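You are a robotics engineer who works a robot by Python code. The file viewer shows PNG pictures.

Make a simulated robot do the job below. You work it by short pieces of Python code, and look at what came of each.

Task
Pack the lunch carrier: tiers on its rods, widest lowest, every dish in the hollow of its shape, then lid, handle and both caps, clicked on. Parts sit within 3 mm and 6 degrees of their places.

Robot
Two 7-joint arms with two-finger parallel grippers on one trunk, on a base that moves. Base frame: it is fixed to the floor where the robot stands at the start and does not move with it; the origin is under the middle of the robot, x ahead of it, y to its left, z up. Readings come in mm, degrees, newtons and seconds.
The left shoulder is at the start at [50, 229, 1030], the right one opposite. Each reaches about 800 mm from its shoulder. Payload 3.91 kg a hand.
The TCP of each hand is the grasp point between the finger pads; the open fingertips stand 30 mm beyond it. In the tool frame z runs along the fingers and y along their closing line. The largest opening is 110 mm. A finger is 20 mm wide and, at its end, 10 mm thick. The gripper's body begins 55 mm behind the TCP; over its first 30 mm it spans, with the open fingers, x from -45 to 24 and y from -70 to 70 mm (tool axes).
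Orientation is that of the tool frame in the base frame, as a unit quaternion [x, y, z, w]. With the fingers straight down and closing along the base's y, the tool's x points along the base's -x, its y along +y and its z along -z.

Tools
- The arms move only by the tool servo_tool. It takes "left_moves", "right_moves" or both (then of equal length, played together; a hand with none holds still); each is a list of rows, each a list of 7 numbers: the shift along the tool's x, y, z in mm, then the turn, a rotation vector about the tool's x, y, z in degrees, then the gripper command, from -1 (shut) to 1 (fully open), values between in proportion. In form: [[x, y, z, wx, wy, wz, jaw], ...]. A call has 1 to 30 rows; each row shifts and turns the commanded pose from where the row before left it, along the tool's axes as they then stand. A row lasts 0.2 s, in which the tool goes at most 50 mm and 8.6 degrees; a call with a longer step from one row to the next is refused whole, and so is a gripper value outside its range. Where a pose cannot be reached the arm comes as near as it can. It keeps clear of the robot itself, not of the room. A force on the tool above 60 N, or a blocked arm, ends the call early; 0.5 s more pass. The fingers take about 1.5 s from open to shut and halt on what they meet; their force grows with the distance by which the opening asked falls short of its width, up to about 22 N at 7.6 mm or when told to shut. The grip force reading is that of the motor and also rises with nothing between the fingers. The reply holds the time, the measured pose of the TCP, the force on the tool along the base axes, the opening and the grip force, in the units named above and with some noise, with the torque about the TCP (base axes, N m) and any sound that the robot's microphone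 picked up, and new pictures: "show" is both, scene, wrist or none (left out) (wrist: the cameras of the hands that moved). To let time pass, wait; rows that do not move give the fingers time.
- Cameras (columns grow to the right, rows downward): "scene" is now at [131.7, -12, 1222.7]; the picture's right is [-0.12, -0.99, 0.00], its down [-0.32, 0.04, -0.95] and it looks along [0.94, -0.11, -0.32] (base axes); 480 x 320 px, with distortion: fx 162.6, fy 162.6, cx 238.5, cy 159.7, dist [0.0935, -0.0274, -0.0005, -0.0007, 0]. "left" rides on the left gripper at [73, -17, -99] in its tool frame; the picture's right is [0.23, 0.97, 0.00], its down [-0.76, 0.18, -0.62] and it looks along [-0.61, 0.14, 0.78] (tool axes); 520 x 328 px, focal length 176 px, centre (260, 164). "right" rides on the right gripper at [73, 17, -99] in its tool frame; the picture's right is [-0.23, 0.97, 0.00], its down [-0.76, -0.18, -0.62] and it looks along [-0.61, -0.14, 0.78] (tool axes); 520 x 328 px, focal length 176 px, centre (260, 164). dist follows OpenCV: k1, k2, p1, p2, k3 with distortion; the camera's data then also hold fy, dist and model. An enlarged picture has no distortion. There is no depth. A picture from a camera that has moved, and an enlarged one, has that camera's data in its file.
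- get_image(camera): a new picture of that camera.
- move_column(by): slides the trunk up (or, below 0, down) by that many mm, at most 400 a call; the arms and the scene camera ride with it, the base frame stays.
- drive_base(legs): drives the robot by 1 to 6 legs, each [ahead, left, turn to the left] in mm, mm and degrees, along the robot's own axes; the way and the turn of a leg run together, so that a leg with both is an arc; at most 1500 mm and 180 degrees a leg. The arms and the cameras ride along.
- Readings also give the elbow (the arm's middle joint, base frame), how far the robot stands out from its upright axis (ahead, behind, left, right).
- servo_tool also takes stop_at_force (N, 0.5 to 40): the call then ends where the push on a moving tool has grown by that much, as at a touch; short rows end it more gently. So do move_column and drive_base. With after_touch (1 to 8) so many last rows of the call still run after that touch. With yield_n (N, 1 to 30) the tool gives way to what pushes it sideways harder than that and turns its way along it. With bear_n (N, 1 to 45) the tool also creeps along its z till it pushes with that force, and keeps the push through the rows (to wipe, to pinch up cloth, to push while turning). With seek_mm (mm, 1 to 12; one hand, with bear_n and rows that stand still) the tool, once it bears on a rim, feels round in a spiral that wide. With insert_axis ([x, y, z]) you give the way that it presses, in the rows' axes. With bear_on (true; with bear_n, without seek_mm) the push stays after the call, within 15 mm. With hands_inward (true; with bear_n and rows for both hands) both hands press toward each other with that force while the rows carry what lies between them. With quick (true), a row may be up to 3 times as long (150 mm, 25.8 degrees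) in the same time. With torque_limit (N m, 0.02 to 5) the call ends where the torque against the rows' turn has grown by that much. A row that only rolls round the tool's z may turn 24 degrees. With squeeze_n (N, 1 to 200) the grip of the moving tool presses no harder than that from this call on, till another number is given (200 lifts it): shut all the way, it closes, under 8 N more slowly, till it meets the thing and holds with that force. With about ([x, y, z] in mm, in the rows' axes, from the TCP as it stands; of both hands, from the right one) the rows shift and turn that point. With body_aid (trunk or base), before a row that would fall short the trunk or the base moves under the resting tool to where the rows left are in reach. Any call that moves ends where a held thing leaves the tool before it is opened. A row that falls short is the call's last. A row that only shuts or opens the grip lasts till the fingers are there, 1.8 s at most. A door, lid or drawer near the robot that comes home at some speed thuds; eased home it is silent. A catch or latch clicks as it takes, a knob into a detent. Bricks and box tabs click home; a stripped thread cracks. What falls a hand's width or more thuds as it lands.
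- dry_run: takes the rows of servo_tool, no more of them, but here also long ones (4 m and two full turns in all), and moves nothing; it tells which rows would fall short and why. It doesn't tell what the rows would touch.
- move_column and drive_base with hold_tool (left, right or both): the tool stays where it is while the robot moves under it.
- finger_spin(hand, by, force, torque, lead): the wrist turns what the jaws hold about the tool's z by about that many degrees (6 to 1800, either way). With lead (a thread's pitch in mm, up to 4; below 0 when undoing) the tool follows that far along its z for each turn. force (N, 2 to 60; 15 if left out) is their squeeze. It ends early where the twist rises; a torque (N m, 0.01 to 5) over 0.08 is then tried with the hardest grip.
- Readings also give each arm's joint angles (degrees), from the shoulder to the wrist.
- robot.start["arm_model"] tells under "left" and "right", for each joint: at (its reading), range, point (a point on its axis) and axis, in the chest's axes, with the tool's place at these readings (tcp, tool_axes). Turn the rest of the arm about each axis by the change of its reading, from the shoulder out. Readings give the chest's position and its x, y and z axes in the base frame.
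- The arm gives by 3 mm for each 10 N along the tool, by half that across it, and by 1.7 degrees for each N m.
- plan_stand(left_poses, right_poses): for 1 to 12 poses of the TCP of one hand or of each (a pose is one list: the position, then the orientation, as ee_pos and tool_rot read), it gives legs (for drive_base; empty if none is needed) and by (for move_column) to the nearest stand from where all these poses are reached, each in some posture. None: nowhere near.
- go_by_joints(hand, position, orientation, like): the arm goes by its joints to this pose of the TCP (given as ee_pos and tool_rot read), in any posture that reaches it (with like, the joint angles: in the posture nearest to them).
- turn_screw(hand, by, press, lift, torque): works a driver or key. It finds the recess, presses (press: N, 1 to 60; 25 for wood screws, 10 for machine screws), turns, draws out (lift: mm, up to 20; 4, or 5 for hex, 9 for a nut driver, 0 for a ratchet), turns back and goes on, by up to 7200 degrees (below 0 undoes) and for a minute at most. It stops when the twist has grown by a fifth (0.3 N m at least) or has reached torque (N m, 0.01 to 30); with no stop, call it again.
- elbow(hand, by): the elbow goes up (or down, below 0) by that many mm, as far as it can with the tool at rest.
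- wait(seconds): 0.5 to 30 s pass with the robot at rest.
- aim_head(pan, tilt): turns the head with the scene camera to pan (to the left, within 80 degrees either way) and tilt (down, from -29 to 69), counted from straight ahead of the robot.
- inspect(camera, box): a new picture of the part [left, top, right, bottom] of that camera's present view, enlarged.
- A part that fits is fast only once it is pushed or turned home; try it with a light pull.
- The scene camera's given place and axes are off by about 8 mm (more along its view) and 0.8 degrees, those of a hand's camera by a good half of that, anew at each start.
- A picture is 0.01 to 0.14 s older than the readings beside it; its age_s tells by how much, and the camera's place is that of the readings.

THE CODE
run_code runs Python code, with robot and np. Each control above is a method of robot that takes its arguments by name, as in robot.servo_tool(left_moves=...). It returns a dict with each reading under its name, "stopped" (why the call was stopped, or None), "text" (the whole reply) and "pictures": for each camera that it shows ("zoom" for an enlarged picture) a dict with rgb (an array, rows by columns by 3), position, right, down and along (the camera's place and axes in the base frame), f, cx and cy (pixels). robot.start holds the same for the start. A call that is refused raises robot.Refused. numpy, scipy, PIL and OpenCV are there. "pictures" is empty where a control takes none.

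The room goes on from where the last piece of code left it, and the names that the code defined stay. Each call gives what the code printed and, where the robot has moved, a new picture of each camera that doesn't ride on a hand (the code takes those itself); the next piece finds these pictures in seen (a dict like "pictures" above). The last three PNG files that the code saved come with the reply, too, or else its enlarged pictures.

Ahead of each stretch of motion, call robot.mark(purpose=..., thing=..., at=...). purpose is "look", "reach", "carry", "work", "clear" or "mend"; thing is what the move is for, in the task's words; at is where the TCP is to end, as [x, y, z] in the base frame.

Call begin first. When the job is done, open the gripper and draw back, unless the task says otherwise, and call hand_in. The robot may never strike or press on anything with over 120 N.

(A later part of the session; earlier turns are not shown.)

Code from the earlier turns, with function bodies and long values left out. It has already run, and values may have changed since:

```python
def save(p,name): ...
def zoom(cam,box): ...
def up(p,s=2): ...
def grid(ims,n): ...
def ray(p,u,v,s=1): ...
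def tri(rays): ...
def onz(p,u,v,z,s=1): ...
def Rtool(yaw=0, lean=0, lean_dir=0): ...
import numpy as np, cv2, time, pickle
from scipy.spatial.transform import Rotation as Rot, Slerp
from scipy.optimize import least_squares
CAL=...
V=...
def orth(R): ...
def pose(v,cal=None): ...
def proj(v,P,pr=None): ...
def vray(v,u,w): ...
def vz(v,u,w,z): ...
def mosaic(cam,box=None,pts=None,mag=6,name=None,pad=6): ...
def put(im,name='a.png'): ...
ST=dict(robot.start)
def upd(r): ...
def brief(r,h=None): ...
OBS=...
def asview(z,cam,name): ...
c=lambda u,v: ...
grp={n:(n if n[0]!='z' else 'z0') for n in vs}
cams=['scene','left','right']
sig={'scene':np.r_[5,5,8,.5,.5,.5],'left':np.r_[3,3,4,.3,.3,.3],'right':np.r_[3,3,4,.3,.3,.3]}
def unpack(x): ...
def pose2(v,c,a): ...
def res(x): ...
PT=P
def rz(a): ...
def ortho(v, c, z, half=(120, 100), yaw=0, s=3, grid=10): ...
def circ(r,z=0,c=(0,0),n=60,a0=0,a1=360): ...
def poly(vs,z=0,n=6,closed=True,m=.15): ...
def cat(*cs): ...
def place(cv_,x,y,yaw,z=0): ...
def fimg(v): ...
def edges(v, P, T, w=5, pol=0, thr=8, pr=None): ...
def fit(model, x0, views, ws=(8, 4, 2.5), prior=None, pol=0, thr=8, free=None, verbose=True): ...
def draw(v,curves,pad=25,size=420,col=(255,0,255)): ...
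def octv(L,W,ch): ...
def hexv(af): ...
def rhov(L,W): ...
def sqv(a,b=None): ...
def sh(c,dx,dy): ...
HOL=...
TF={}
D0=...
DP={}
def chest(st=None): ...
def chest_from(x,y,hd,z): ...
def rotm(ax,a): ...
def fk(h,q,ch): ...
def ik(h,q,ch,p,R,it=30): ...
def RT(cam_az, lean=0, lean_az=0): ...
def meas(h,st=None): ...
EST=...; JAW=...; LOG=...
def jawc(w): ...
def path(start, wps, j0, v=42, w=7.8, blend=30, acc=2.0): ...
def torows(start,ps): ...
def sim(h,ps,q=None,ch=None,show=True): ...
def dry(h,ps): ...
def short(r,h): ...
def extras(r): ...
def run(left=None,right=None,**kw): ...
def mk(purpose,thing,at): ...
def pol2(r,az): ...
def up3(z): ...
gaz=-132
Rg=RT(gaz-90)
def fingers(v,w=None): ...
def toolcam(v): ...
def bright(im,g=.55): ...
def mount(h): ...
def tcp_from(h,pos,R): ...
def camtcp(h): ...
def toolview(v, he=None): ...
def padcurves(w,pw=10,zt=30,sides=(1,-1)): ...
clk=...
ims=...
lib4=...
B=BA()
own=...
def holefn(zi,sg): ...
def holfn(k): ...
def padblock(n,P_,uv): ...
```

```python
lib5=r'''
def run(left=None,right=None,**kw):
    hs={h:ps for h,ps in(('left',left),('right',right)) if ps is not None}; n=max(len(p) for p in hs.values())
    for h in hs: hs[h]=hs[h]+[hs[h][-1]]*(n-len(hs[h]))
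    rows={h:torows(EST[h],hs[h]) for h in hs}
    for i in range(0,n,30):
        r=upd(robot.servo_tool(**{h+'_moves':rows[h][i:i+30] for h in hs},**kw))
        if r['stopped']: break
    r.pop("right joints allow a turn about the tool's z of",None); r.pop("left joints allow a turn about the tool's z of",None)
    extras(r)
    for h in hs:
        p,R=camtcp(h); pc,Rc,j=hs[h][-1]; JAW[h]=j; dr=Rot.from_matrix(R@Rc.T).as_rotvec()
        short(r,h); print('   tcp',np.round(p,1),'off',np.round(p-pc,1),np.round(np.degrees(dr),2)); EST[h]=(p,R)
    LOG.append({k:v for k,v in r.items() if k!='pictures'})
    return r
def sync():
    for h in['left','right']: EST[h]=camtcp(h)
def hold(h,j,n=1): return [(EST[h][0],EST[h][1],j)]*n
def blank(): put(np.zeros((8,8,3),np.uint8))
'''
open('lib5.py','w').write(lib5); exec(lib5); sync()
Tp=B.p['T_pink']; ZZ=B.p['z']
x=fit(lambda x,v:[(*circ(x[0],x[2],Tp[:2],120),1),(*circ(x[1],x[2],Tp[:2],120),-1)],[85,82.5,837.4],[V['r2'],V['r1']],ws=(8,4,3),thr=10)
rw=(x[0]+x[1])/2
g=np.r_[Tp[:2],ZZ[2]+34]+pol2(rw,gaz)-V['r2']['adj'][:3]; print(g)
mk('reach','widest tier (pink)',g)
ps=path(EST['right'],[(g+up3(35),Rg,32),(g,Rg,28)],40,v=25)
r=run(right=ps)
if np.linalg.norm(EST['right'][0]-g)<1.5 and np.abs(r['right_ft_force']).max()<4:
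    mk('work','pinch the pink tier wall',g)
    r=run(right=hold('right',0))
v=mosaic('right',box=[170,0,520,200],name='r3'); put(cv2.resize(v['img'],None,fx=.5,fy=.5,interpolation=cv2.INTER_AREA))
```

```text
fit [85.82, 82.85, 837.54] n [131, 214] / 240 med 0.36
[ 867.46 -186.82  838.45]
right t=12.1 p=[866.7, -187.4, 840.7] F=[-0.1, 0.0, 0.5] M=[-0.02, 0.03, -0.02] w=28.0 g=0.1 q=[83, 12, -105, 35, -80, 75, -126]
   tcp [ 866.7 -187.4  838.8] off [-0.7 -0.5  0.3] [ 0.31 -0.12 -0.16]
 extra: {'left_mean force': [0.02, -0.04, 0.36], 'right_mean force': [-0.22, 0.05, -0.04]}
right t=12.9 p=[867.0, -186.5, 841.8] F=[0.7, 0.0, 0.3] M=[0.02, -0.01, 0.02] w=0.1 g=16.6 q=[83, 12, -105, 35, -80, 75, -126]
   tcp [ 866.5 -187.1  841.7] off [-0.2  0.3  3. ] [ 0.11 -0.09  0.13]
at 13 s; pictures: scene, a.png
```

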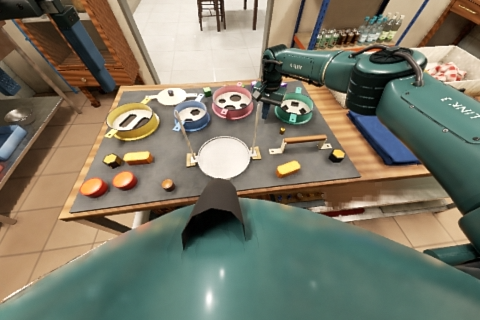

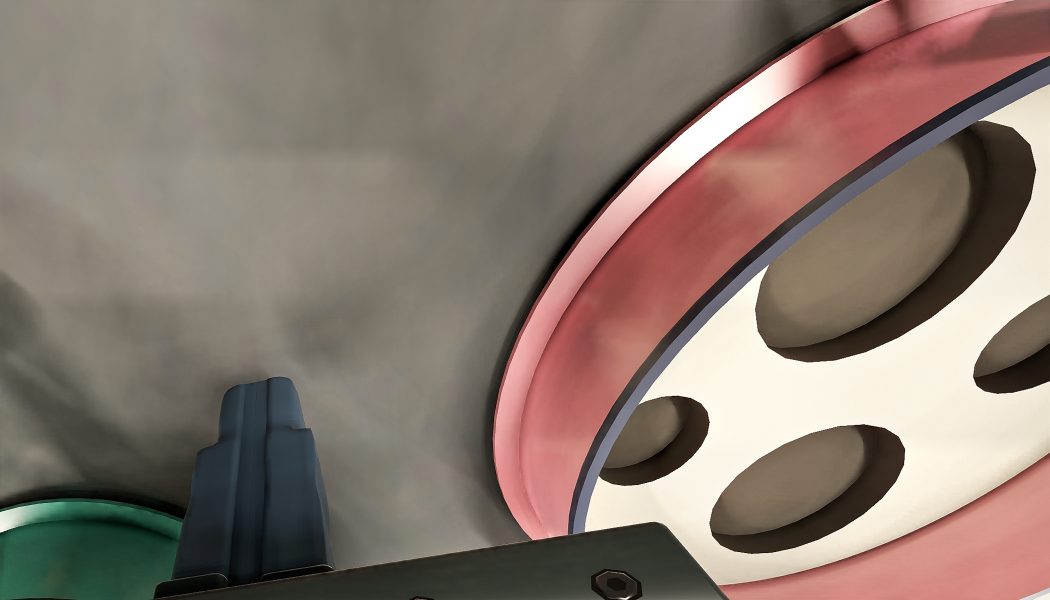

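```python
print(r['text'])
v=mosaic('scene',box=[95,75,330,150],name='s2'); print(v['n'],v['img'].shape,v['pos'])
im=v['img'].copy()
v['adj']=V['s1']['adj'].copy()
for k in TF:
    T=B.p['T_'+k]
    for q_ in proj(v,circ({'pink':85.8,'yellow':79,'green':72,'blue':65}[k],837.5,T[:2],60)[0]): cv2.circle(im,(int(q_[0]),int(q_[1])),2,(255,0,0),-1)
put(im)
```

```text
t: 12.9
left_ee_pos: [675.1, 243.6, 1154.5]
left_tool_rot: [0.095, 0.995, 0.0, 0.0]
left_ft_force: [-0.4, 0.8, 0.2]
left_mean force: [0.02, -0.04, 0.36]
left_moment: [0.01, -0.02, 0.02]
left_grip_width: 110.0
left_gripper_force: 0.0
left_joint angles: [-21.6, 137.9, 44.5, 113.9, 134.9, -83.1, 48.9]
left_elbow: [515.4, 494.5, 1366.4]
right_ee_pos: [867.0, -186.5, 841.8]
right_tool_rot: [0.359, 0.933, 0.004, 0.0]
right_ft_force: [0.7, 0.0, 0.3]
right_mean force: [-0.22, 0.05, -0.04]
right_moment: [0.02, -0.01, 0.02]
right_grip_width: 0.1
right_gripper_force: 16.6
right_joint angles: [82.9, 11.7, -105.0, 35.3, -80.2, 74.6, -125.9]
right_elbow: [578.5, -230.2, 1105.2]
right joints allow a turn about the tool's z of: [300.0, -40.0]
trunk travel left (down, up): [-369.0, 134.0]
robot x, y, heading: [282.5, 108.0, -11.2]
stands out: [679.0, 295.0, 499.0, 340.0]
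chest position: [283.5, 105.2, 1149.7]
chest axes: [[0.9816, -0.191, 0.0], [0.191, 0.9816, 0.0], [0.0, 0.0, 1.0]]
head pan, tilt: [-7.1, 55.1]
8 (446, 1369, 3) [ 386.    75.9 1283.1]
at 13 s; pictures: a.png
```

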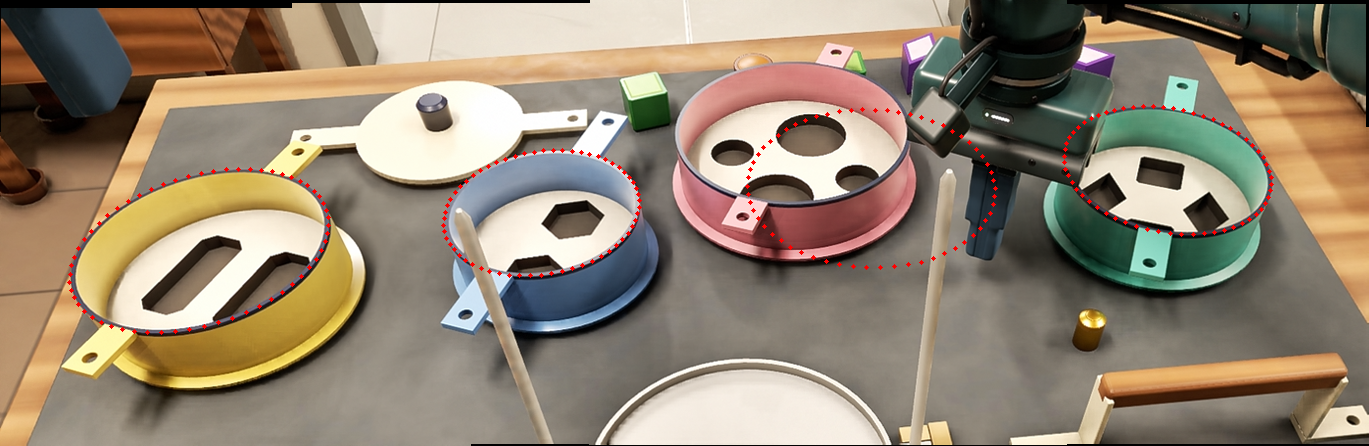

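```python
print(vz(V['s2'],742,216,837.4),vz(V['s2'],836,52,837.4))
a,b=vz(V['s2'],742,216,837.4),vz(V['s2'],836,52,837.4); d=b-a
for k,x0,vv in [('pink',np.r_[(a+b)[:2]/2,np.degrees(np.arctan2(d[1],d[0]))],['s2']),('blue',B.p['T_blue'],['s2']),('green',B.p['T_green'],['s2']),('yellow',B.p['T_yellow'],['s2'])]:
    x=fit(lambda x,v:place(HOL[k](B.p['H_'+k]),*x,ZZ[2]),x0,[V[n] for n in vv],pol=1,thr=25); print(k,x-B.p['T_'+k])
    if k=='pink': PINK=x
C=np.r_[B.p['T_car'][:2],0]; AX=B.p['T_car'][2]+90
def tw(ex,ey,z=0): return C+rz(AX)@[ex,ey,z]
def wt(p): return rz(-AX)@(np.r_[p[:2],0]-C)+[0,0,p[2] if len(p)>2 else 0]
# refit dishes with fixed size and height, filling edge and outer edge
ZD=ZZ[0]+32
for k,(s_,o,_,_) in D0.items():
    c_=np.mean([vz(V[n],*o[n],ZD) for n in o],0); DP[k]=np.r_[c_[:2],DP[k][2]]; print(k,DP[k],wt(c_)[:2],np.ptp([vz(V[n],*o[n],ZD) for n in o],axis=0)[:2])
print('pink',wt(PINK[:2]),'robot',wt(np.array(ST['robot x, y, heading'][:2])))
blank()
```

```text
[917.8  -29.71 837.4 ] [1087.1  -151.11  837.4 ]
fit [1001.91, -90.32, -35.5] n [84] / 100 med 0.18
pink [77.1  34.02 -0.4 ]
fit [964.03, 97.44, -35.11] n [44] / 60 med 0.16
blue [0.04 0.03 0.06]
fit [879.94, -330.24, -35.13] n [68] / 96 med 0.04
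green [-0.08 -0.04  0.01]
fit [993.85, 314.04, -35.05] n [67] / 80 med 0.07
yellow [-0.12 -0.13  0.04]
red1 [726.21 331.12  -0.02] [-65.24 303.75] [0.85 2.1 ]
red2 [728.84 412.28  -0.39] [-76.87 384.1 ] [0.98 0.63]
brown1 [672.19 212.32  -0.  ] [-97.6  177.32] [0.95 0.58]
brown2 [1119.9  -91.6   -0. ] [396.45 -43.43] [0.64 0.77]
oblL [805.99 298.03  80.11] [ 19.1  285.15] [0.63 1.74]
oblR [ 613.62 -165.58  -85.03] [ -89.03 -205.01] [1.79 0.85]
hexL [819.1  375.   -14.66] [ 18.52 363.22] [1.1  1.71]
hexR [ 613.68 -350.66   11.96] [ -56.54 -387.21] [0.57 0.88]
cube1 [1116.66    1.42    3.66] [376.95  47.58] [0.98 0.83]
cube2 [1101.68 -162.28   -8.99] [ 390.9  -116.21] [1.74 1.2 ]
rho1 [1103.57 -230.39  -41.15] [ 404.7  -182.94] [2.   0.33]
rho2 [1053.63 -353.76   71.91] [ 377.15 -313.15] [1.52 0.24]
pink [280.06 -62.86   0.  ] robot [-462.97    6.31    0.  ]
at 13 s; pictures: a.png
```

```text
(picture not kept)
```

```python
lib6=r'''
def boxpts(xr,yr,zr,d=12):
    ax=[np.linspace(a,b,max(2,int(np.ceil((b-a)/d))+1)) for a,b in(xr,yr,zr)]
    G=np.array(np.meshgrid(*ax)).reshape(3,-1).T
    on=sum((G[:,i]==ax[i][0])|(G[:,i]==ax[i][-1]) for i in range(3)); return G[on>=1]
def toolpts(h='right'):
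    m,Rm=mount(h); cam=boxpts((-17,17),(-17,17),(-30,3),9)@Rm.T+m
    br=boxpts((30,70),(-2,32),(-165,-120),10)
    a=np.radians(np.arange(0,360,15)); cyl=np.vstack([np.c_[46*np.cos(a),46*np.sin(a),0*a+z] for z in np.arange(-130,-235,-12)])
    return np.vstack([boxpts((-45,24),(-70,70),(-85,-55),8),boxpts((-45,36),(-74,74),(-125,-85),8),cam,br,cyl])
TP=toolpts()
def segd(P,a,b):
    d=b-a; t=np.clip((P-a)@d/(d@d),0,1); return np.linalg.norm(P-a-t[:,None]*d,axis=1)
def cyld(P,c,r,z):
    dr=np.linalg.norm(P[:,:2]-c[:2],axis=1)-r; dz=P[:,2]-z
    return np.where((dr<0)&(dz<0),np.maximum(dr,dz),np.hypot(np.maximum(dr,0),np.maximum(dz,0)))
def clear(ps,out,obs):
    res={}
    for i,((p,R,j),(q,pts)) in enumerate(zip(ps,out)):
        Pt=TP@R.T+p; t=np.linspace(0,1,16)[:,None]
        up_=pts[1]+t*(pts[3]-pts[1]); fo=pts[3]+t*(pts[5]-pts[3])
        for k,(c,r,z) in obs.items():
            for nm,P,rad in(('tool',Pt,0),('upper',up_,65),('fore',fo,55)):
                d=cyld(P,np.array(c),r,z).min()-rad
                if d<res.get((nm,k),(1e9,))[0]: res[(nm,k)]=(d,i)
    return ', '.join('%s/%s %.0f@%d'%(a,b,d,i) for (a,b),(d,i) in sorted(res.items(),key=lambda kv:kv[1][0])[:3])
'''
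open('lib6.py','w').write(lib6); exec(lib6)
v=mosaic('scene',box=[245,10,480,125],name='tmp'); im=bright(v['img'],.7)
p,R=EST['right']
for q_ in proj(v,TP[::2]@R.T+p): cv2.circle(im,(int(q_[0]),int(q_[1])),1,(255,0,255),-1)
_,_,pts,_=fk('right',ST['right_joint angles'],chest())
for a,b,rad in[(pts[1],pts[3],65),(pts[3],pts[5],55)]:
    for t in np.linspace(0,1,5):
        P_=a+t*(b-a); dep=(P_-pose(v)[0])@pose(v)[1][:,2]
        if dep>100:
            d=P_-pose(v)[0]; d/=np.linalg.norm(d); e1=np.cross(d,[0,0,1]); e1/=np.linalg.norm(e1); e2=np.cross(d,e1)
            for q_ in proj(v,np.array([P_+rad*(np.cos(u)*e1+np.sin(u)*e2) for u in np.linspace(0,6.28,50)])): cv2.circle(im,(int(q_[0]),int(q_[1])),2,(255,255,0),-1)
put(im)
```

```text
at 13 s; pictures: a.png
```

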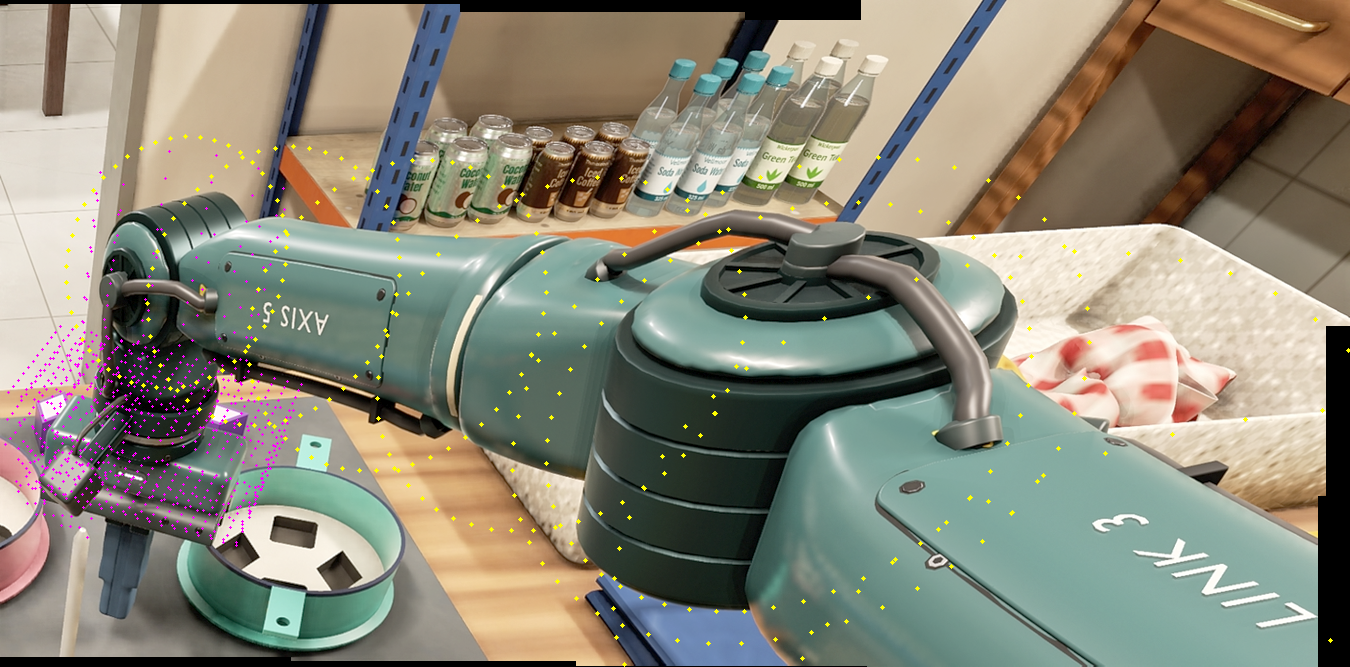

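```python
def TR(cam,lean=0,laz=0): return RT(cam+AX,lean,laz+AX)   # table-frame azimuths
def tipto(P,R): return np.array(P,float)-30*R[:,2]
rodL,rodR=tw(0,104),tw(0,-104)
def stand(phi,sy,z,ex=-463):
    c=sy-(50*np.sin(np.radians(phi))-229*np.cos(np.radians(phi))); p=tw(ex,c); return chest_from(p[0],p[1],phi+AX,z)
def W2(k): return np.r_[DP[k][:2],0]
jobs=[('pink',np.r_[PINK[:2],794],TR(64.6),tw(0,0,798),TR(0),1080,800),
('red1',W2('red1')+up3(803),TR(90),tw(0,-40,812),TR(90),1065,843),
('red2',W2('red2')+up3(803),TR(0),tw(0,40,812),TR(-90),1065,843),
('brown1',W2('brown1')+up3(803),TR(0),tw(-50,0,812),TR(0),1065,843),
('brown2',W2('brown2')+up3(805),TR(0,18,0),tw(50,0,814),TR(0,18,0),1000,843),
('yellow',np.r_[B.p['T_yellow'][:2],794],TR(-25),tw(0,0,845),TR(-90),1080,843),
('oblL',W2('oblL')+up3(803),TR(90),tw(28,0,858),TR(90),1065,890),
('oblR',W2('oblR')+up3(803),TR(105),tw(-28,0,858),TR(90),1065,890),
('green',np.r_[B.p['T_green'][:2],794],TR(65),tw(0,0,891),TR(0),1080,890),
('cube1',W2('cube1')+up3(805),TR(14,18,14),tw(0,38,906),TR(90,18,90),1065,936),
('cube2',W2('cube2')+up3(805),TR(1,18,1),tw(0,-38,906),TR(-90,18,-90),1065,936),
('rho1',W2('rho1')+up3(805),TR(0,24,0),tw(-37,0,906),TR(121,24,121),1065,936),
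('rho2',W2('rho2')+up3(805),TR(-66,28,-66),tw(-37,0,906),TR(-58,28,-58),1065,936),
('lid',np.r_[B.p['T_lid'][:2],805],TR(0,28,0),tw(0,0,992),TR(0,28,0),1065,985),
('capfar',np.array([1091,-304,800.]),TR(-20,28,-20),tw(0,-104,1005),TR(0,28,0),1090,1000)]
def trial(ch,q0=np.array([83,40,-105,60,-80,75,-35.]),sel=None):
    q=q0; cur=fk('right',q,ch)[:2]
    for nm,a,Ra,b,Rb,zh,zs in jobs:
        if sel and nm not in sel: continue
        a=tipto(a,Ra); b=tipto(b,Rb); obs={'rodL':(rodL,3.5,1003),'rodR':(rodR,3.5,1003),'stack':(C,86,zs)}
        p1=path(cur,[(np.r_[cur[0][:2],1065],cur[1],40),(np.r_[a[:2],1000],Ra,40),(a,Ra,40)],40); q1,o1=sim('right',p1,q,ch,False)
        p2=path((a,Ra),[(np.r_[a[:2],zh-50],Ra,0),(np.r_[b[:2],zh],Rb,0),(b,Rb,0)],0); q,o2=sim('right',p2,q1,ch,False)
        e1=np.linalg.norm(fk('right',q1,ch)[0]-a); e2=np.linalg.norm(fk('right',q,ch)[0]-b); cur=(b,Rb)
        print('%-7s'%nm,'%.0f'%e1,np.round(q1).astype(int),'%.0f'%e2,np.round(q).astype(int),'maxj4 %.0f'%max(o[0][3] for o in o1+o2),'|',clear(p1[-3:]+p2,o1[-3:]+o2,obs))
for phi,sy,z in[(55,-70,1180),(65,-70,1180)]:
    print(phi,sy,z); trial(stand(phi,sy,z))
blank()
```

```text
55 -70 1180
pink    0 [  84   78 -120   58  -70   59  -35] 0 [  99   97 -135  128 -115   63   93] maxj4 138 | fore/rodR 7@23, tool/rodL 27@21, tool/rodR 27@21
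red1    0 [  85   35 -112   94  -96   65   26] 0 [ 109  113 -138  131 -117   72   -9] maxj4 139 | fore/rodR -6@22, tool/rodR 14@21, tool/rodL 33@21
red2    0 [  85   20 -113   75  -88   65  110] 8 [-50 147 -18 124 -63   5 172] maxj4 139 | tool/rodL 14@24, fore/rodL 20@25, tool/rodR 33@24
brown1  9 [ -66  147   26  123 -102   37  140] 0 [ -20  103  -26  138 -121   51  114] maxj4 144 | tool/rodL 29@0, tool/rodR 30@16, fore/rodR 41@18
brown2  45 [-66 122  -4  55 -24  28  15] 0 [ -35  114  -18  132 -139   47  131] maxj4 144 | tool/rodR 27@17, tool/rodL 27@17, tool/stack 38@19
yellow  120 [-66 147  21  64 -39  43  85] 4 [-39 147 -28 131 -69   4 172] maxj4 141 | tool/rodR 3@22, tool/rodL 55@23, fore/rodR 62@23
oblL    51 [-66 147  25  90 125 -38 172] 0 [-33 142 -28 128 108 -12 172] maxj4 138 | tool/rodL 30@20, tool/stack 53@20, tool/rodR 56@19
oblR    0 [-33 121 -73 137 136  27  90] 9 [-35 147 -29 136 111  -5 172] maxj4 144 | tool/rodL 0@18, tool/rodR 51@0, tool/stack 53@18
green   0 [  42  103 -105   63  140  -45  107] 47 [-18 143 -49 138 164  -2 172] maxj4 143 | tool/rodL 27@22, tool/rodR 27@22, fore/rodR 52@22
cube1   51 [-66 127  -2  58 164 -26 172] 0 [-14 139 -39 138 133  -4 141] maxj4 139 | tool/stack 37@21, tool/rodL 43@21, tool/rodR 57@21
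cube2   29 [-66 113  -6  51 164 -30 172] 172 [ 170  147 -147  137  164  115  108] maxj4 144 | fore/rodR 6@23, fore/stack 34@23, tool/stack 37@23
rho1    159 [ 170  139 -139   70  164   76   13] 200 [ 170  147 -147  144  164  115  -83] maxj4 144 | fore/rodR 1@15, tool/rodR 11@27, tool/stack 29@27
rho2    41 [-66 101   1  45 114 -42 -94] 0 [-40 147   3 142  88 -55   9] maxj4 144 | tool/rodL 9@24, tool/stack 27@24, tool/rodR 75@15
lid     112 [ -66  147    2   60  127  -23 -113] 70 [  3 144 -23 144  78 -45 -63] maxj4 144 | tool/stack 61@20, tool/rodL 79@15, tool/rodR 81@20
capfar  0 [  23   72  -33   24   80  -45 -156] 75 [  70  146  -74  144   80  -67 -113] maxj4 144 | upper/rodR 55@2, tool/stack 59@21, fore/rodR 68@2
65 -70 1180
pink    0 [  98   90 -134   63  -72   58  -32] 0 [ 103  110 -138  130 -118   67   93] maxj4 140 | fore/rodR 1@23, tool/rodL 27@21, tool/rodR 27@21
red1    0 [  84   44 -110   96  -97   66   29] 0 [ 108  125 -135  133 -119   76   -9] maxj4 142 | fore/rodR -8@22, tool/rodR 14@21, tool/rodL 33@21
red2    0 [  81   31 -106   76  -93   69  112] 0 [-49 147 -24 129   5  -6 110] maxj4 142 | fore/rodL 12@25, tool/rodL 14@24, tool/rodR 33@24
brown1  0 [-63 147  17 124  77 -31 -33] 0 [-25 115 -33 140  51 -36 -46] maxj4 144 | tool/rodL 29@0, tool/rodR 30@16, tool/stack 54@18
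brown2  20 [ -66  106    8   52  130  -34 -152] 0 [-13 110 -42 134  39 -49 -46] maxj4 144 | tool/rodR 27@17, tool/rodL 27@17, tool/stack 38@19
yellow  97 [ -66  147    9   61  155  -42 -100] 0 [ -9 121 -44 135  75 -32  18] maxj4 144 | tool/rodR 3@22, tool/rodL 55@23, fore/rodR 63@23
oblL    22 [-66 147  16  88 133 -34 172] 0 [-31 142 -39 131 112  -6 171] maxj4 140 | tool/rodL 30@20, tool/stack 53@20, tool/rodR 56@19
oblR    0 [  59  140 -135  139   45  -31  154] 7 [-35 147 -38 138 117   3 170] maxj4 144 | tool/rodL 0@18, tool/rodR 51@0, tool/stack 53@18
green   0 [  76  118 -126   67  121  -50  116] 47 [-10 141 -62 141 164   1 172] maxj4 144 | tool/rodL 27@22, tool/rodR 27@22, fore/rodR 52@22
cube1   26 [-66 118  -5  55 164 -28 172] 0 [ -6 138 -52 140 108  -1 166] maxj4 142 | tool/stack 37@21, tool/rodL 43@21, tool/rodR 57@21
cube2   11 [-66 103  -8  46 164 -33 172] 160 [ 166  147 -147  138  164  115  118] maxj4 144 | fore/rodR -1@23, fore/stack 11@21, tool/stack 37@23
rho1    143 [ 170  140 -119   66  164   77    2] 195 [ 170  147 -147  144  164  115  -73] maxj4 144 | fore/rodR -13@16, tool/rodR 11@27, fore/stack 16@23
rho2    4 [  14   73  -18   12   63  -60 -111] 0 [-36 147  -6 144  89 -50  12] maxj4 144 | tool/rodL 9@24, tool/stack 27@24, upper/rodR 41@2
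lid     86 [ -66  138    0   61  122  -24 -109] 81 [ 10 146 -33 144  80 -46 -63] maxj4 144 | tool/stack 61@20, tool/rodL 79@15, tool/rodR 81@20
capfar  0 [  39   87 -105   35  137  -29 -157] 65 [ 126  147  -88  144   70 -115 -123] maxj4 144 | tool/stack 59@21, tool/rodR 85@21, upper/rodR 96@2
at 13 s; pictures: a.png
```

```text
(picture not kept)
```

```python
def P7(p,R): return [float(a) for a in np.r_[p,Rot.from_matrix(R).as_quat()]]
for poses in [[P7(tipto(jobs[0][1],jobs[0][2]),jobs[0][2])],[P7(tipto(jobs[4][1],TR(0,22,10)),TR(0,22,10)),P7(tw(0,0,830),TR(0))],[P7(tipto(jobs[12][1],TR(46,20,46)),TR(46,20,46))]]:
    r=robot.plan_stand(right_poses=poses); print(r['legs'],r['by'])
    if r['legs']:
        x,y,hd=ST['robot x, y, heading']; print(wt(np.array([x,y,0])+rz(hd)@[r['legs'][0][0],r['legs'][0][1],0]))
def swivel(h,q,ch,dz):
    p,R,pts,_=fk(h,q,ch); z0=pts[3][2]; q=np.array(q,float)
    for _ in range(200):
        p0,R0,pts,axs=fk(h,q,ch)
        if abs(pts[3][2]-z0-dz)<2: break
        J=np.vstack([np.cross(axs,p0-pts).T/300,axs.T]); n=np.linalg.svd(J)[2][-1]
        s=np.sign((fk(h,q+n*.1,ch)[2][3][2]-pts[3][2])*(z0+dz-pts[3][2])); q,_,_=ik(h,q+s*n*.7,ch,p,R)
    return q
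jobs=[('pink',np.r_[PINK[:2],794],TR(64.6),tw(0,0,798),TR(0),1080,800),
('brown2',W2('brown2')+up3(805),TR(12,22,12),tw(50,0,814),TR(12,22,12),1000,843),
('brown1',W2('brown1')+up3(803),TR(20),tw(-50,0,812),TR(0),1065,843),
('green',np.r_[B.p['T_green'][:2],794],TR(65),tw(0,0,891),TR(0),1080,890),
('cube1',W2('cube1')+up3(805),TR(14,22,14),tw(0,38,906),TR(90,22,90),1065,936),
('cube2',W2('cube2')+up3(805),TR(1,17,1),tw(0,-38,906),TR(-90,17,-90),1065,936),
('rho1',W2('rho1')+up3(805),TR(0,19,0),tw(-37,0,906),TR(121,19,121),1065,936),
('rho2',W2('rho2')+up3(805),TR(-66,22,-66),tw(37,0,906),TR(-58,22,-58),1065,936),
('blue',np.r_[B.p['T_blue'][:2],794],TR(65),tw(0,0,937),TR(0),1080,936),
('hexR',W2('hexR')+up3(803),TR(20),tw(0,-31,950),TR(30),1065,985),
('handle',np.r_[B.p['T_handle'][:2],830],TR(90),tw(0,0,1030),TR(90),1100,985),
('capfar',np.array([1091,-304,800.]),TR(-5,19,-5),tw(0,-104,1005),TR(0,19,0),1090,1000)]
for phi,sy,z in[(58,-200,1150)]:
    ch=stand(phi,sy,z); print(ch[0],wt(ch[0]))
    q=np.array(ST['right_joint angles']); ch0=chest(); p=EST['right'][0]+up3(110)
    for t in np.linspace(0,1,12): q,e,pts=ik('right',q,chest_from(*(ch0[0]*(1-t)+ch[0]*t)[:2],-11.2*(1-t)+(phi+AX)*t,z),p,EST['right'][1])
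    print(q,e,wt(pts[3]))
    for dz in(0,130):
        q2=swivel('right',q,ch,dz); print(q2); trial(ch,q2)
blank()
```

```text
[[0.0, 0.0, 60.0]] -100.0
[-462.97    6.31    0.  ]
[[0.0, 0.0, 60.0]] -100.0
[-462.97    6.31    0.  ]
[[0.0, -225.0, 0.0], [0.0, 0.0, 60.0]] -100.0
[-467.32 -218.65    0.  ]
[ 260.15  -17.38 1150.  ] [-463.   -121.05 1150.  ]
[ 109.82  107.56 -105.71  104.28  -94.76   94.13  -92.71] 0.015376806238992352 [ -23.21 -418.14 1119.42]
[ 109.82  107.56 -105.71  104.28  -94.76   94.13  -92.71]
pink    0 [  82   69 -108   56  -78   67  -21] 0 [  90   74 -116  120 -104   67  107] maxj4 126 | fore/rodR 3@23, tool/rodL 27@21, tool/rodR 27@21
brown2  0 [  77   60 -105   36  -82   49   25] 0 [  90   76 -119  127 -131   73  109] maxj4 133 | fore/rodR -5@19, tool/rodR 14@17, tool/stack 33@19
brown1  0 [  86   37 -108  100  -97   70  103] 0 [  89   72 -115  128 -107   70  118] maxj4 133 | fore/rodR 13@18, fore/rodL 19@2, tool/rodL 30@16
green   0 [ 117  118 -125   84 -101   78  -36] 0 [  97   79 -106  125  -94   82  104] maxj4 133 | tool/rodL 27@22, tool/rodR 27@22, fore/rodR 67@22
cube1   0 [ 76  47 -98  27 -88  53  28] 0 [  98   89 -107  131 -100   61   12] maxj4 131 | tool/stack 32@21, upper/rodR 38@2, tool/rodR 47@21
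cube2   0 [  77   66 -104   38  -81   55   30] 33 [ 133   66 -147  113  -76   84  172] maxj4 131 | tool/stack 38@23, tool/rodR 42@23, tool/rodL 59@23
rho1    0 [  91   68 -140   37  -53   45   20] 0 [ 140   95 -147  133  -89   70  -24] maxj4 133 | tool/rodR 23@27, tool/stack 36@27, fore/rodR 58@27
rho2    47 [ -66  130  -42   55 -164  -37 -123] 56 [ -43  147   11  130  -92   52 -165] maxj4 133 | fore/rodR -10@22, tool/rodL 16@23, tool/stack 32@23
blue    94 [ -66  147   -6   53 -164  -58 -172] 58 [ -27  147  -22  130 -164  -14 -165] maxj4 132 | tool/rodL 36@20, tool/rodR 36@20, fore/rodR 38@20
hexR    73 [ -66  143  -35  144 -164   38 -172] 59 [ -25  147  -21  128 -164  -24 -172] maxj4 144 | tool/rodR 32@19, tool/stack 50@19, fore/rodR 56@19
handle  368 [ 170  126  -83  144 -164 -115 -117] 324 [  76   53  -11  132 -164 -115  -92] maxj4 144 | tool/rodR 68@1, upper/rodR 79@16, tool/stack 89@2
capfar  0 [ 65  44  97  34 -65 -63 161] 23 [  64  -23   47  144  -85 -115  131] maxj4 144 | upper/rodR 24@2, upper/stack 36@1, fore/rodR 37@2
[ 32.55 113.51 -53.29 104.28 -74.05  67.72 -95.3 ]
pink    30 [-66 131  -3  58 -23  45 -37] 0 [-51 147   0 120 -78  20 108] maxj4 126 | tool/rodL 27@21, tool/rodR 27@21, fore/rodR 44@23
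brown2  45 [-66 132  -4  56 -21  26  13] 0 [ -51  140    3  127 -129   41  140] maxj4 133 | tool/rodR 14@17, fore/rodR 31@19, tool/stack 33@19
brown1  50 [-66 147  40 106 -80  46 102] 0 [ -65  117   34  128 -103   57  121] maxj4 133 | tool/rodL 30@16, tool/rodR 30@16, fore/rodR 31@18
green   0 [ -59   61   54   84 -104   80  -37] 0 [-66 103  55 125 -92  78 105] maxj4 133 | tool/rodL 27@22, tool/rodR 27@22, fore/rodR 73@22
cube1   69 [-66 142  -5  56 -18  25  20] 0 [-24 144 -13 131 -58   7  -6] maxj4 131 | tool/stack 32@21, tool/rodR 47@21, tool/rodL 50@21
cube2   29 [-66 125  -3  53 -28  34  22] 7 [-32 147  -1 120 -51  51 172] maxj4 131 | tool/stack 38@23, tool/rodR 42@23, tool/rodL 59@23
rho1    23 [-66 120  -8  50 -20  31  12] 0 [-11 118 -12 133 -71  37 -31] maxj4 133 | tool/rodR 23@27, tool/stack 36@27, fore/rodR 63@27
rho2    47 [ -66  130  -42   55 -164  -37 -123] 56 [ -43  147   11  130  -92   52 -165] maxj4 133 | fore/rodR -10@22, tool/rodL 16@23, tool/stack 32@23
blue    94 [ -66  147   -6   53 -164  -58 -172] 58 [ -27  147  -22  130 -164  -14 -165] maxj4 132 | tool/rodL 36@20, tool/rodR 36@20, fore/rodR 38@20
hexR    73 [ -66  143  -35  144 -164   38 -172] 59 [ -25  147  -21  128 -164  -24 -172] maxj4 144 | tool/rodR 32@19, tool/stack 50@19, fore/rodR 56@19
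handle  368 [ 170  126  -83  144 -164 -115 -117] 324 [  76   53  -11  132 -164 -115  -92] maxj4 144 | tool/rodR 68@1, upper/rodR 79@16, tool/stack 89@2
capfar  0 [ 65  44  97  34 -65 -63 161] 23 [  64  -23   47  144  -85 -115  131] maxj4 144 | upper/rodR 24@2, upper/stack 36@1, fore/rodR 37@2
at 13 s; pictures: scene, a.png
```

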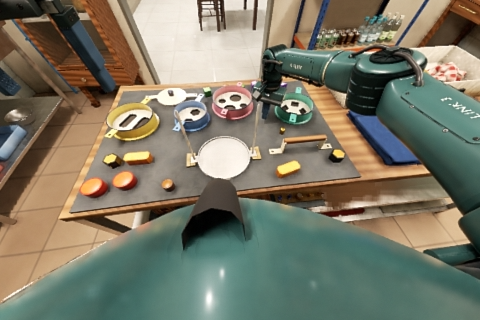

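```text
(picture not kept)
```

```python
Rp=RT(PINK[2]+90)
pa=tw(140,-25,965); Ra=RT(95)
p0,R0=EST['right']
ps=path(EST['right'],[(p0+up3(95),R0,20),(pa,Ra,42)],0)
q,o=sim('right',ps); obs={'rodL':(rodL,3.5,1003),'rodR':(rodR,3.5,1003),'pink':(np.r_[PINK[:2],0],86,838),'green':(np.r_[B.p['T_green'][:2],0],72,838)}
print(clear(ps,o,obs)); ok=dry('right',ps)
ch=stand(58,-200,1150,ex=-466); ch0=chest(); oo=[]
for t in np.linspace(0,1,12):
    q,e,pts=ik('right',q,chest_from(*(ch0[0]*(1-t)+ch[0]*t)[:2],-11.2*(1-t)+(58+AX)*t,1150),pa,Ra); oo.append((q,pts))
print(q,clear([ps[-1]]*12,oo,obs))
def legto(ex,ey,phi):
    x,y,hd=ST['robot x, y, heading']; th=np.radians(phi+AX-hd); d=rz(-hd)@(tw(ex,ey)-[x,y,0])
    l=rz(-np.degrees(th)/2)@d*((th/2)/np.sin(th/2) if abs(th)>1e-6 else 1); return [float(l[0]),float(l[1]),float(np.degrees(th))]
print(legto(-466,-121,58))
if ok:
    mk('mend','widest tier (pink), which slid away',pa); r=run(right=ps)
    mk('reach','widest tier (pink)',pa)
    r=upd(robot.drive_base(legs=[legto(-466,-121,58)],hold_tool='right')); brief(r,'right'); sync()
    print(wt(np.array(r['robot x, y, heading'][:2])),EST['right'][0],pa)
```

```text
sim right 10 rows err 0.0 margin 20 [  95.   -3. -104.   38.  -76.   86.  -67.] elbow [ 598. -153. 1173.]
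tool/green 72@0, tool/pink 73@0, tool/rodR 73@6
 dry: every row is in reach
[ 112.3    81.86 -113.89   99.89  -87.27   87.7   -29.77] tool/rodR 84@0, fore/rodR 107@0, tool/rodL 133@0
[-66.19933949635158, -115.55172515157629, 59.10572726242098]
right t=15.6 p=[871.9, -27.1, 961.3] F=[0.4, 0.2, -0.3] M=[-0.01, -0.01, -0.03] w=42.3 g=0.1 q=[96, -4, -106, 36, -73, 85, -67]
   tcp [871.1 -27.1 962.1] off [ 0.5  1.4 -2.9] [-0.57 -0.04 -0.21]
stopped : None | t : 24.6 | robot x, y, heading : [258.5, -20.2, 49.2] | chest position : [258.9, -19.2, 1148.3] | stands out : [493.0, 295.0, 499.0, 590.0] | right_ee_pos : [870.9, -13.4, 962.7] | right_tool_rot : [0.665, 0.747, -0.003, 0.002] | right_ft_force : [-0.5, -0.9, 0.0] | right_moment : [0.03, 0.0, -0.02] | right_grip_width : 42.3 | right_gripper_force : 0.0 | right_joint angles : [113.6, 81.2, -115.5, 99.7, -87.1, 87.5, -29.6] | right_elbow : [736.7, -282.0, 1164.4] | 
[-464.13 -124.11    0.  ] [871.56 -14.44 961.64] [870.65 -28.51 965.  ]
at 25 s; pictures: scene
```

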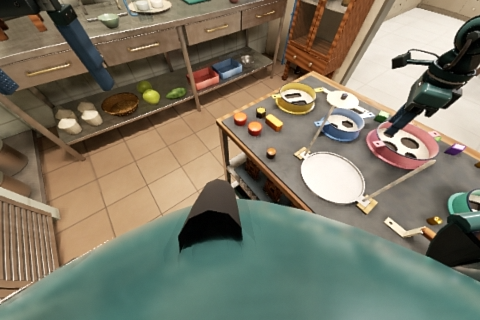

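```python
def tier_fit(k,v,x0,z=None,ws=(30,14,6,3),verbose=True):
    z=ZZ[2] if z is None else z
    return fit(lambda x,v:place(HOL[k](B.p['H_'+k]),*x),np.r_[x0,z],[v],ws=ws,pol=1,thr=25,prior=[10,10,5,3],verbose=verbose)
def overlay(v,curves,s=.5,name='a.png',g=.8):
    im=bright(cv2.resize(v['img'],None,fx=s,fy=s,interpolation=cv2.INTER_AREA),g)
    for c_ in curves:
        for q_ in (proj(v,c_[0])+.5)*s-.5:
            if np.abs(q_).max()<1e4: cv2.circle(im,(int(q_[0]*16),int(q_[1]*16)),24,(0,255,0),-1,cv2.LINE_AA,4)
    if name: put(im,name)
    return im
def finger_mask(v,extra=6):
    h=v['cam']; u=toolview(v); w=v['state'][h+'_grip_width']; m=np.zeros(v['img'].shape[:2],np.uint8)
    for s in(1,-1):
        P_=np.array([(x,s*(w/2+t),z) for x in(-11,11) for z,t in[(31,-.5),(31,11),(12,16),(-55,22),(-55,-.5)]]); cv2.fillConvexPoly(m,cv2.convexHull(proj(u,P_).astype(np.int32)),1)
    P_=np.array([(x,y,z) for x in(-10,24) for y in(-66,66) for z in(-53,-62)]); cv2.fillConvexPoly(m,cv2.convexHull(proj(u,P_).astype(np.int32)),1)
    v['mask']=cv2.dilate(m,np.ones((2*extra+1,)*2,np.uint8))>0
def handview(h,name,pts=None,box=None,mag=6):
    if pts is not None and box is None:
        p0=robot.get_image(camera=h)['pictures'][h]; u=asview(p0,h,'tmp'); uv=proj(u,pts); box=np.r_[uv.min(0)-8,uv.max(0)+8]; box[3]=min(box[3],225)
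    v=mosaic(h,box=box,name=name,mag=mag); finger_mask(v); return v
pa=np.r_[PINK[:2],885]
ps=path(EST['right'],[(pa+[-15,8,45],Rp,42),(pa,Rp,42)],42); q,o=sim('right',ps); print(clear(ps,o,obs))
mk('reach','widest tier (pink)',pa); r=run(right=ps)
v=handview('right','r4',circ(85,820,PINK[:2])[0]); x=tier_fit('pink',v,PINK); print(v['n'],x[:3]-PINK)
overlay(v,[place(HOL['pink'](B.p['H_pink']),*x),circ(85.8,x[3]+31.8,x[:2])])
```

```text
sim right 9 rows err 0.0 margin 27 [ 100.   73. -120.   62.  -77.   73.  -19.] elbow [ 755. -241. 1157.]
tool/rodR 91@0, tool/pink 102@8, tool/rodL 123@0
right t=26.8 p=[1003.3, -90.4, 885.4] F=[0.2, 0.2, -0.4] M=[0.02, 0.01, 0.0] w=42.3 g=0.0 q=[98, 73, -118, 61, -78, 74, -19]
   tcp [1002.4  -90.2  884.4] off [ 0.5  0.2 -0.6] [-0.31 -0.06 -0.04]
fit [1002.17, -90.34, -35.5, 806.21] n [89] / 100 med 0.27
12 [ 0.25 -0.02  0.  ]
at 27 s; pictures: scene, a.png
```

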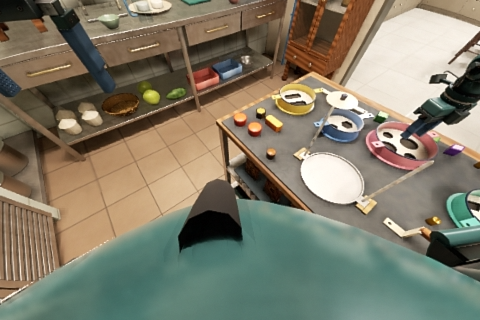

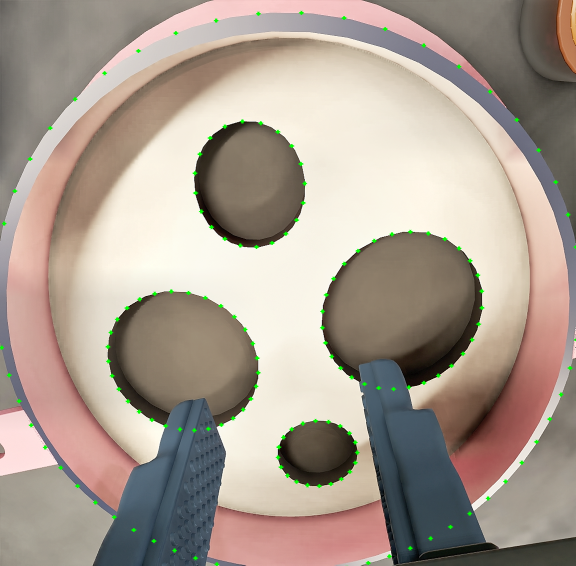

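```python
Hp=B.p['H_pink']
def floorarc(y,v):
    out=[]
    for c_,r_ in[((Hp[0],0),Hp[2]),((-Hp[0],0),Hp[2]),((0,-Hp[1]),Hp[3])]:
        cw=place((np.array([[*c_,0.]]),np.zeros((1,3))),*x[:3])[0][0]; d=cw-pose(v)[0]; az=np.degrees(np.arctan2(d[1],d[0]))
        out.append(circ(r_,y[0],cw[:2],14,az-45,az+45))
    return cat(*out)
for z0 in(791,794,797): fit(floorarc,[z0],[v],ws=(12,5),pol=-1,thr=3)
put(np.hstack([bright(draw(v,floorarc([792.2],v),size=700,pad=60),.5)]),'b.png')
```

```text
fit [796.27] n [27] / 42 med 0.18
fit [796.27] n [27] / 42 med 0.22
fit [796.26] n [27] / 42 med 0.21
at 27 s; pictures: b.png
```

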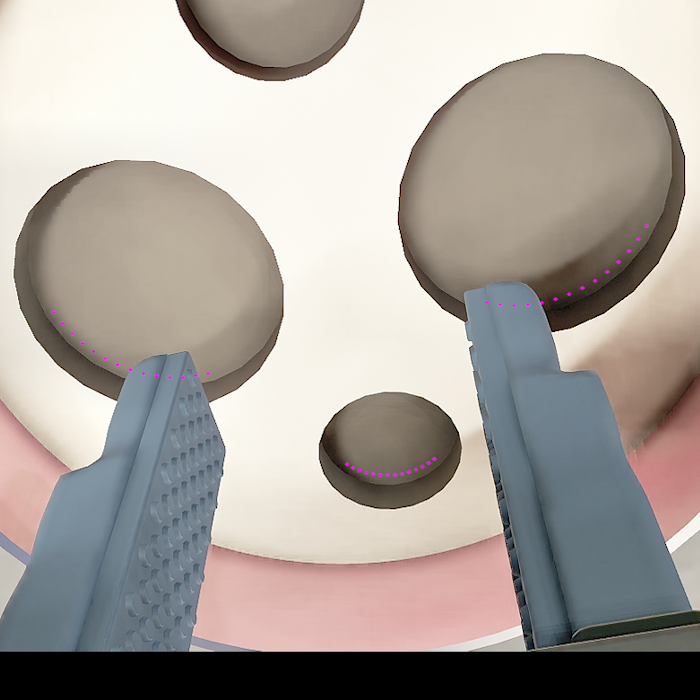

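```python
def pose6(x): return Rot.from_rotvec(np.radians([x[4],x[5],0])).as_matrix()@rz(x[2]),np.array([x[0],x[1],x[3]])
def place6(c_,x):
    R,t=pose6(x); return c_[0]@R.T+t,c_[1]@R.T
g=np.r_[x[:2],x[3]-8.5+30]; Rp=RT(x[2]+90)
mk('reach','widest tier (pink)',g)
r=run(right=path(EST['right'],[(g+up3(7),Rp,42)],42,v=25)+[(g+up3(3),Rp,42),(g,Rp,42)])
v=handview('right','r5',box=[170,70,350,200],mag=3); x2=tier_fit('pink',v,x[:3],x[3],ws=(10,5,2)); print(x2[:2]-EST['right'][0][:2],EST['right'][0][2]-30-x2[3])
if np.linalg.norm(x2[:2]-EST['right'][0][:2])<2 and np.abs(r['right_ft_force']).max()<4:
    mk('work','grip the pink tier between its hollows',g)
    r=run(right=hold('right',0),squeeze_n=15)
v=handview('right','r6',box=[90,20,480,220],mag=4); x3=tier_fit('pink',v,x2[:3],x2[3],ws=(10,5,2))
overlay(v,[place(HOL['pink'](B.p['H_pink']),*x3)],s=.7)
```

```text
right t=28.2 p=[1001.5, -88.7, 829.8] F=[0.4, -1.2, 0.1] M=[0.0, -0.01, 0.02] w=42.3 g=0.1 q=[89, 70, -118, 58, -73, 65, -22]
   tcp [1001.3  -90.1  829. ] off [-0.8  0.3  1.3] [ 0.5   0.   -0.04]
fit [1001.96, -90.12, -35.5, 805.04] n [65] / 100 med 0.21
[ 0.63 -0.06] -6.059877759022015
 extra: {'left_mean force': [-0.34, 0.19, 0.06], 'right_mean force': [0.1, -0.05, 0.05]}
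right t=29.6 p=[1001.6, -88.7, 829.9] F=[0.4, 1.2, -1.0] M=[0.03, -0.02, -0.01] w=25.9 g=13.3 q=[89, 70, -118, 58, -73, 65, -22]
   tcp [1001.4  -90.   829.1] off [0.1 0.1 0.1] [-0.01 -0.03  0.02]
fit [1001.23, -89.83, -35.5, 805.14] n [61] / 100 med 0.32
at 30 s; pictures: scene, a.png
```

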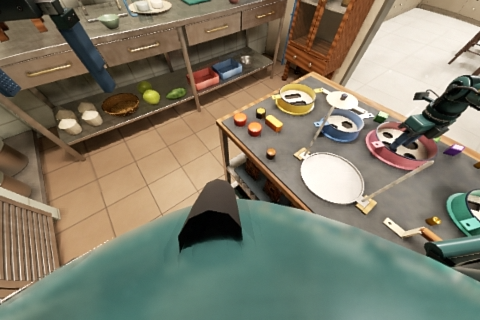

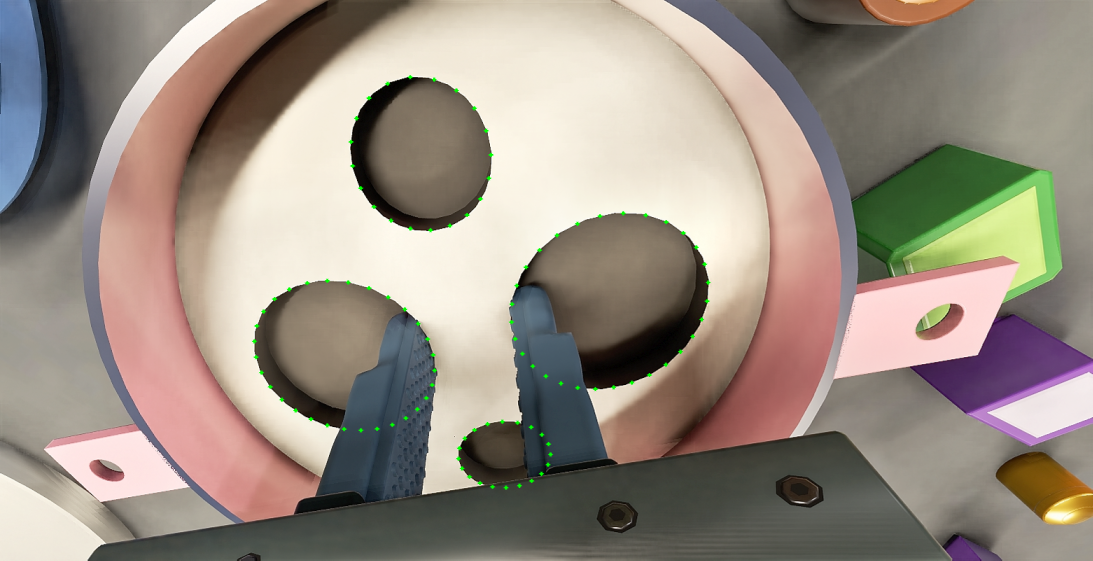

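```python
def tier_in_hand(k,v,x0,verbose=True):
    # 6-dof fit from hollows + ear holes + rim
    Rr={'pink':85.8,'yellow':78.8,'green':71.8,'blue':64.8}[k]
    def m(x,v): 
        return [(*place6(HOL[k](B.p['H_'+k]),x),1),(*place6(cat(circ(4.3,31.8,(104,0),14),circ(4.3,31.8,(-104,0),14),*[poly([(s*(Rr+3),-11*s),(s*115.2,-11*s),(s*115.2,11*s),(s*(Rr+3),11*s)],31.8,n=5,closed=False) for s in(1,-1)]),x),0)]
    x=fit(lambda x,v:m(x,v)[:1],x0,[v],ws=(24,10,4),thr=25,prior=[10,10,5,5,2,2],verbose=False)
    x=fit(m,x,[v],ws=(6,3,2),thr=15,prior=[10,10,5,5,2,2],verbose=verbose)
    return x,[c_[:2] for c_ in m(x,v)]
def rel(h,x):
    R,t=pose6(x); p,Rt_=EST[h]; return Rt_.T@(t-p),Rt_.T@R
x6,cs=tier_in_hand('pink',v,np.r_[x3,0,0]); print(rel('right',x6)[0])
vs3=mosaic('scene',pts=np.array([tw(a,b,z) for a in(-60,60) for b in(-130,130) for z in(790,1010)]),name='s3')
mk('carry','widest tier (pink)',tw(0,0,1010))
p0,R0=EST['right']
r=run(right=path(EST['right'],[(p0+up3(45),R0,0)],0,v=22))
v=handview('right','r7',box=[90,20,480,220],mag=4); x7,cs=tier_in_hand('pink',v,x6+[0,0,0,45,0,0]); print(rel('right',x7)[0])
overlay(v,cs,s=.7)
overlay(vs3,[(np.array([tw(0,s*104,z) for s in(1,-1) for z in(1003,900,800)]),0)],s=1,name='b.png')
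```

```text
fit [1001.24, -89.86, -35.5, 805.12, 0.14, -0.0] n [119] / 158 med 0.34
[-0.16 -0.09 23.94]
right t=30.8 p=[1002.7, -90.0, 875.3] F=[0.6, -0.6, -2.0] M=[-0.02, 0.0, 0.0] w=25.9 g=12.9 q=[95, 73, -116, 61, -78, 72, -20]
   tcp [1002.8  -89.4  874.6] off [1.4 0.5 0.5] [-0.11  0.03 -0.15]
fit [1002.65, -89.34, -35.67, 850.66, 0.03, 0.07] n [106] / 158 med 0.30
[-0.15 -0.1  23.91]
at 31 s; pictures: scene, a.png, b.png
```

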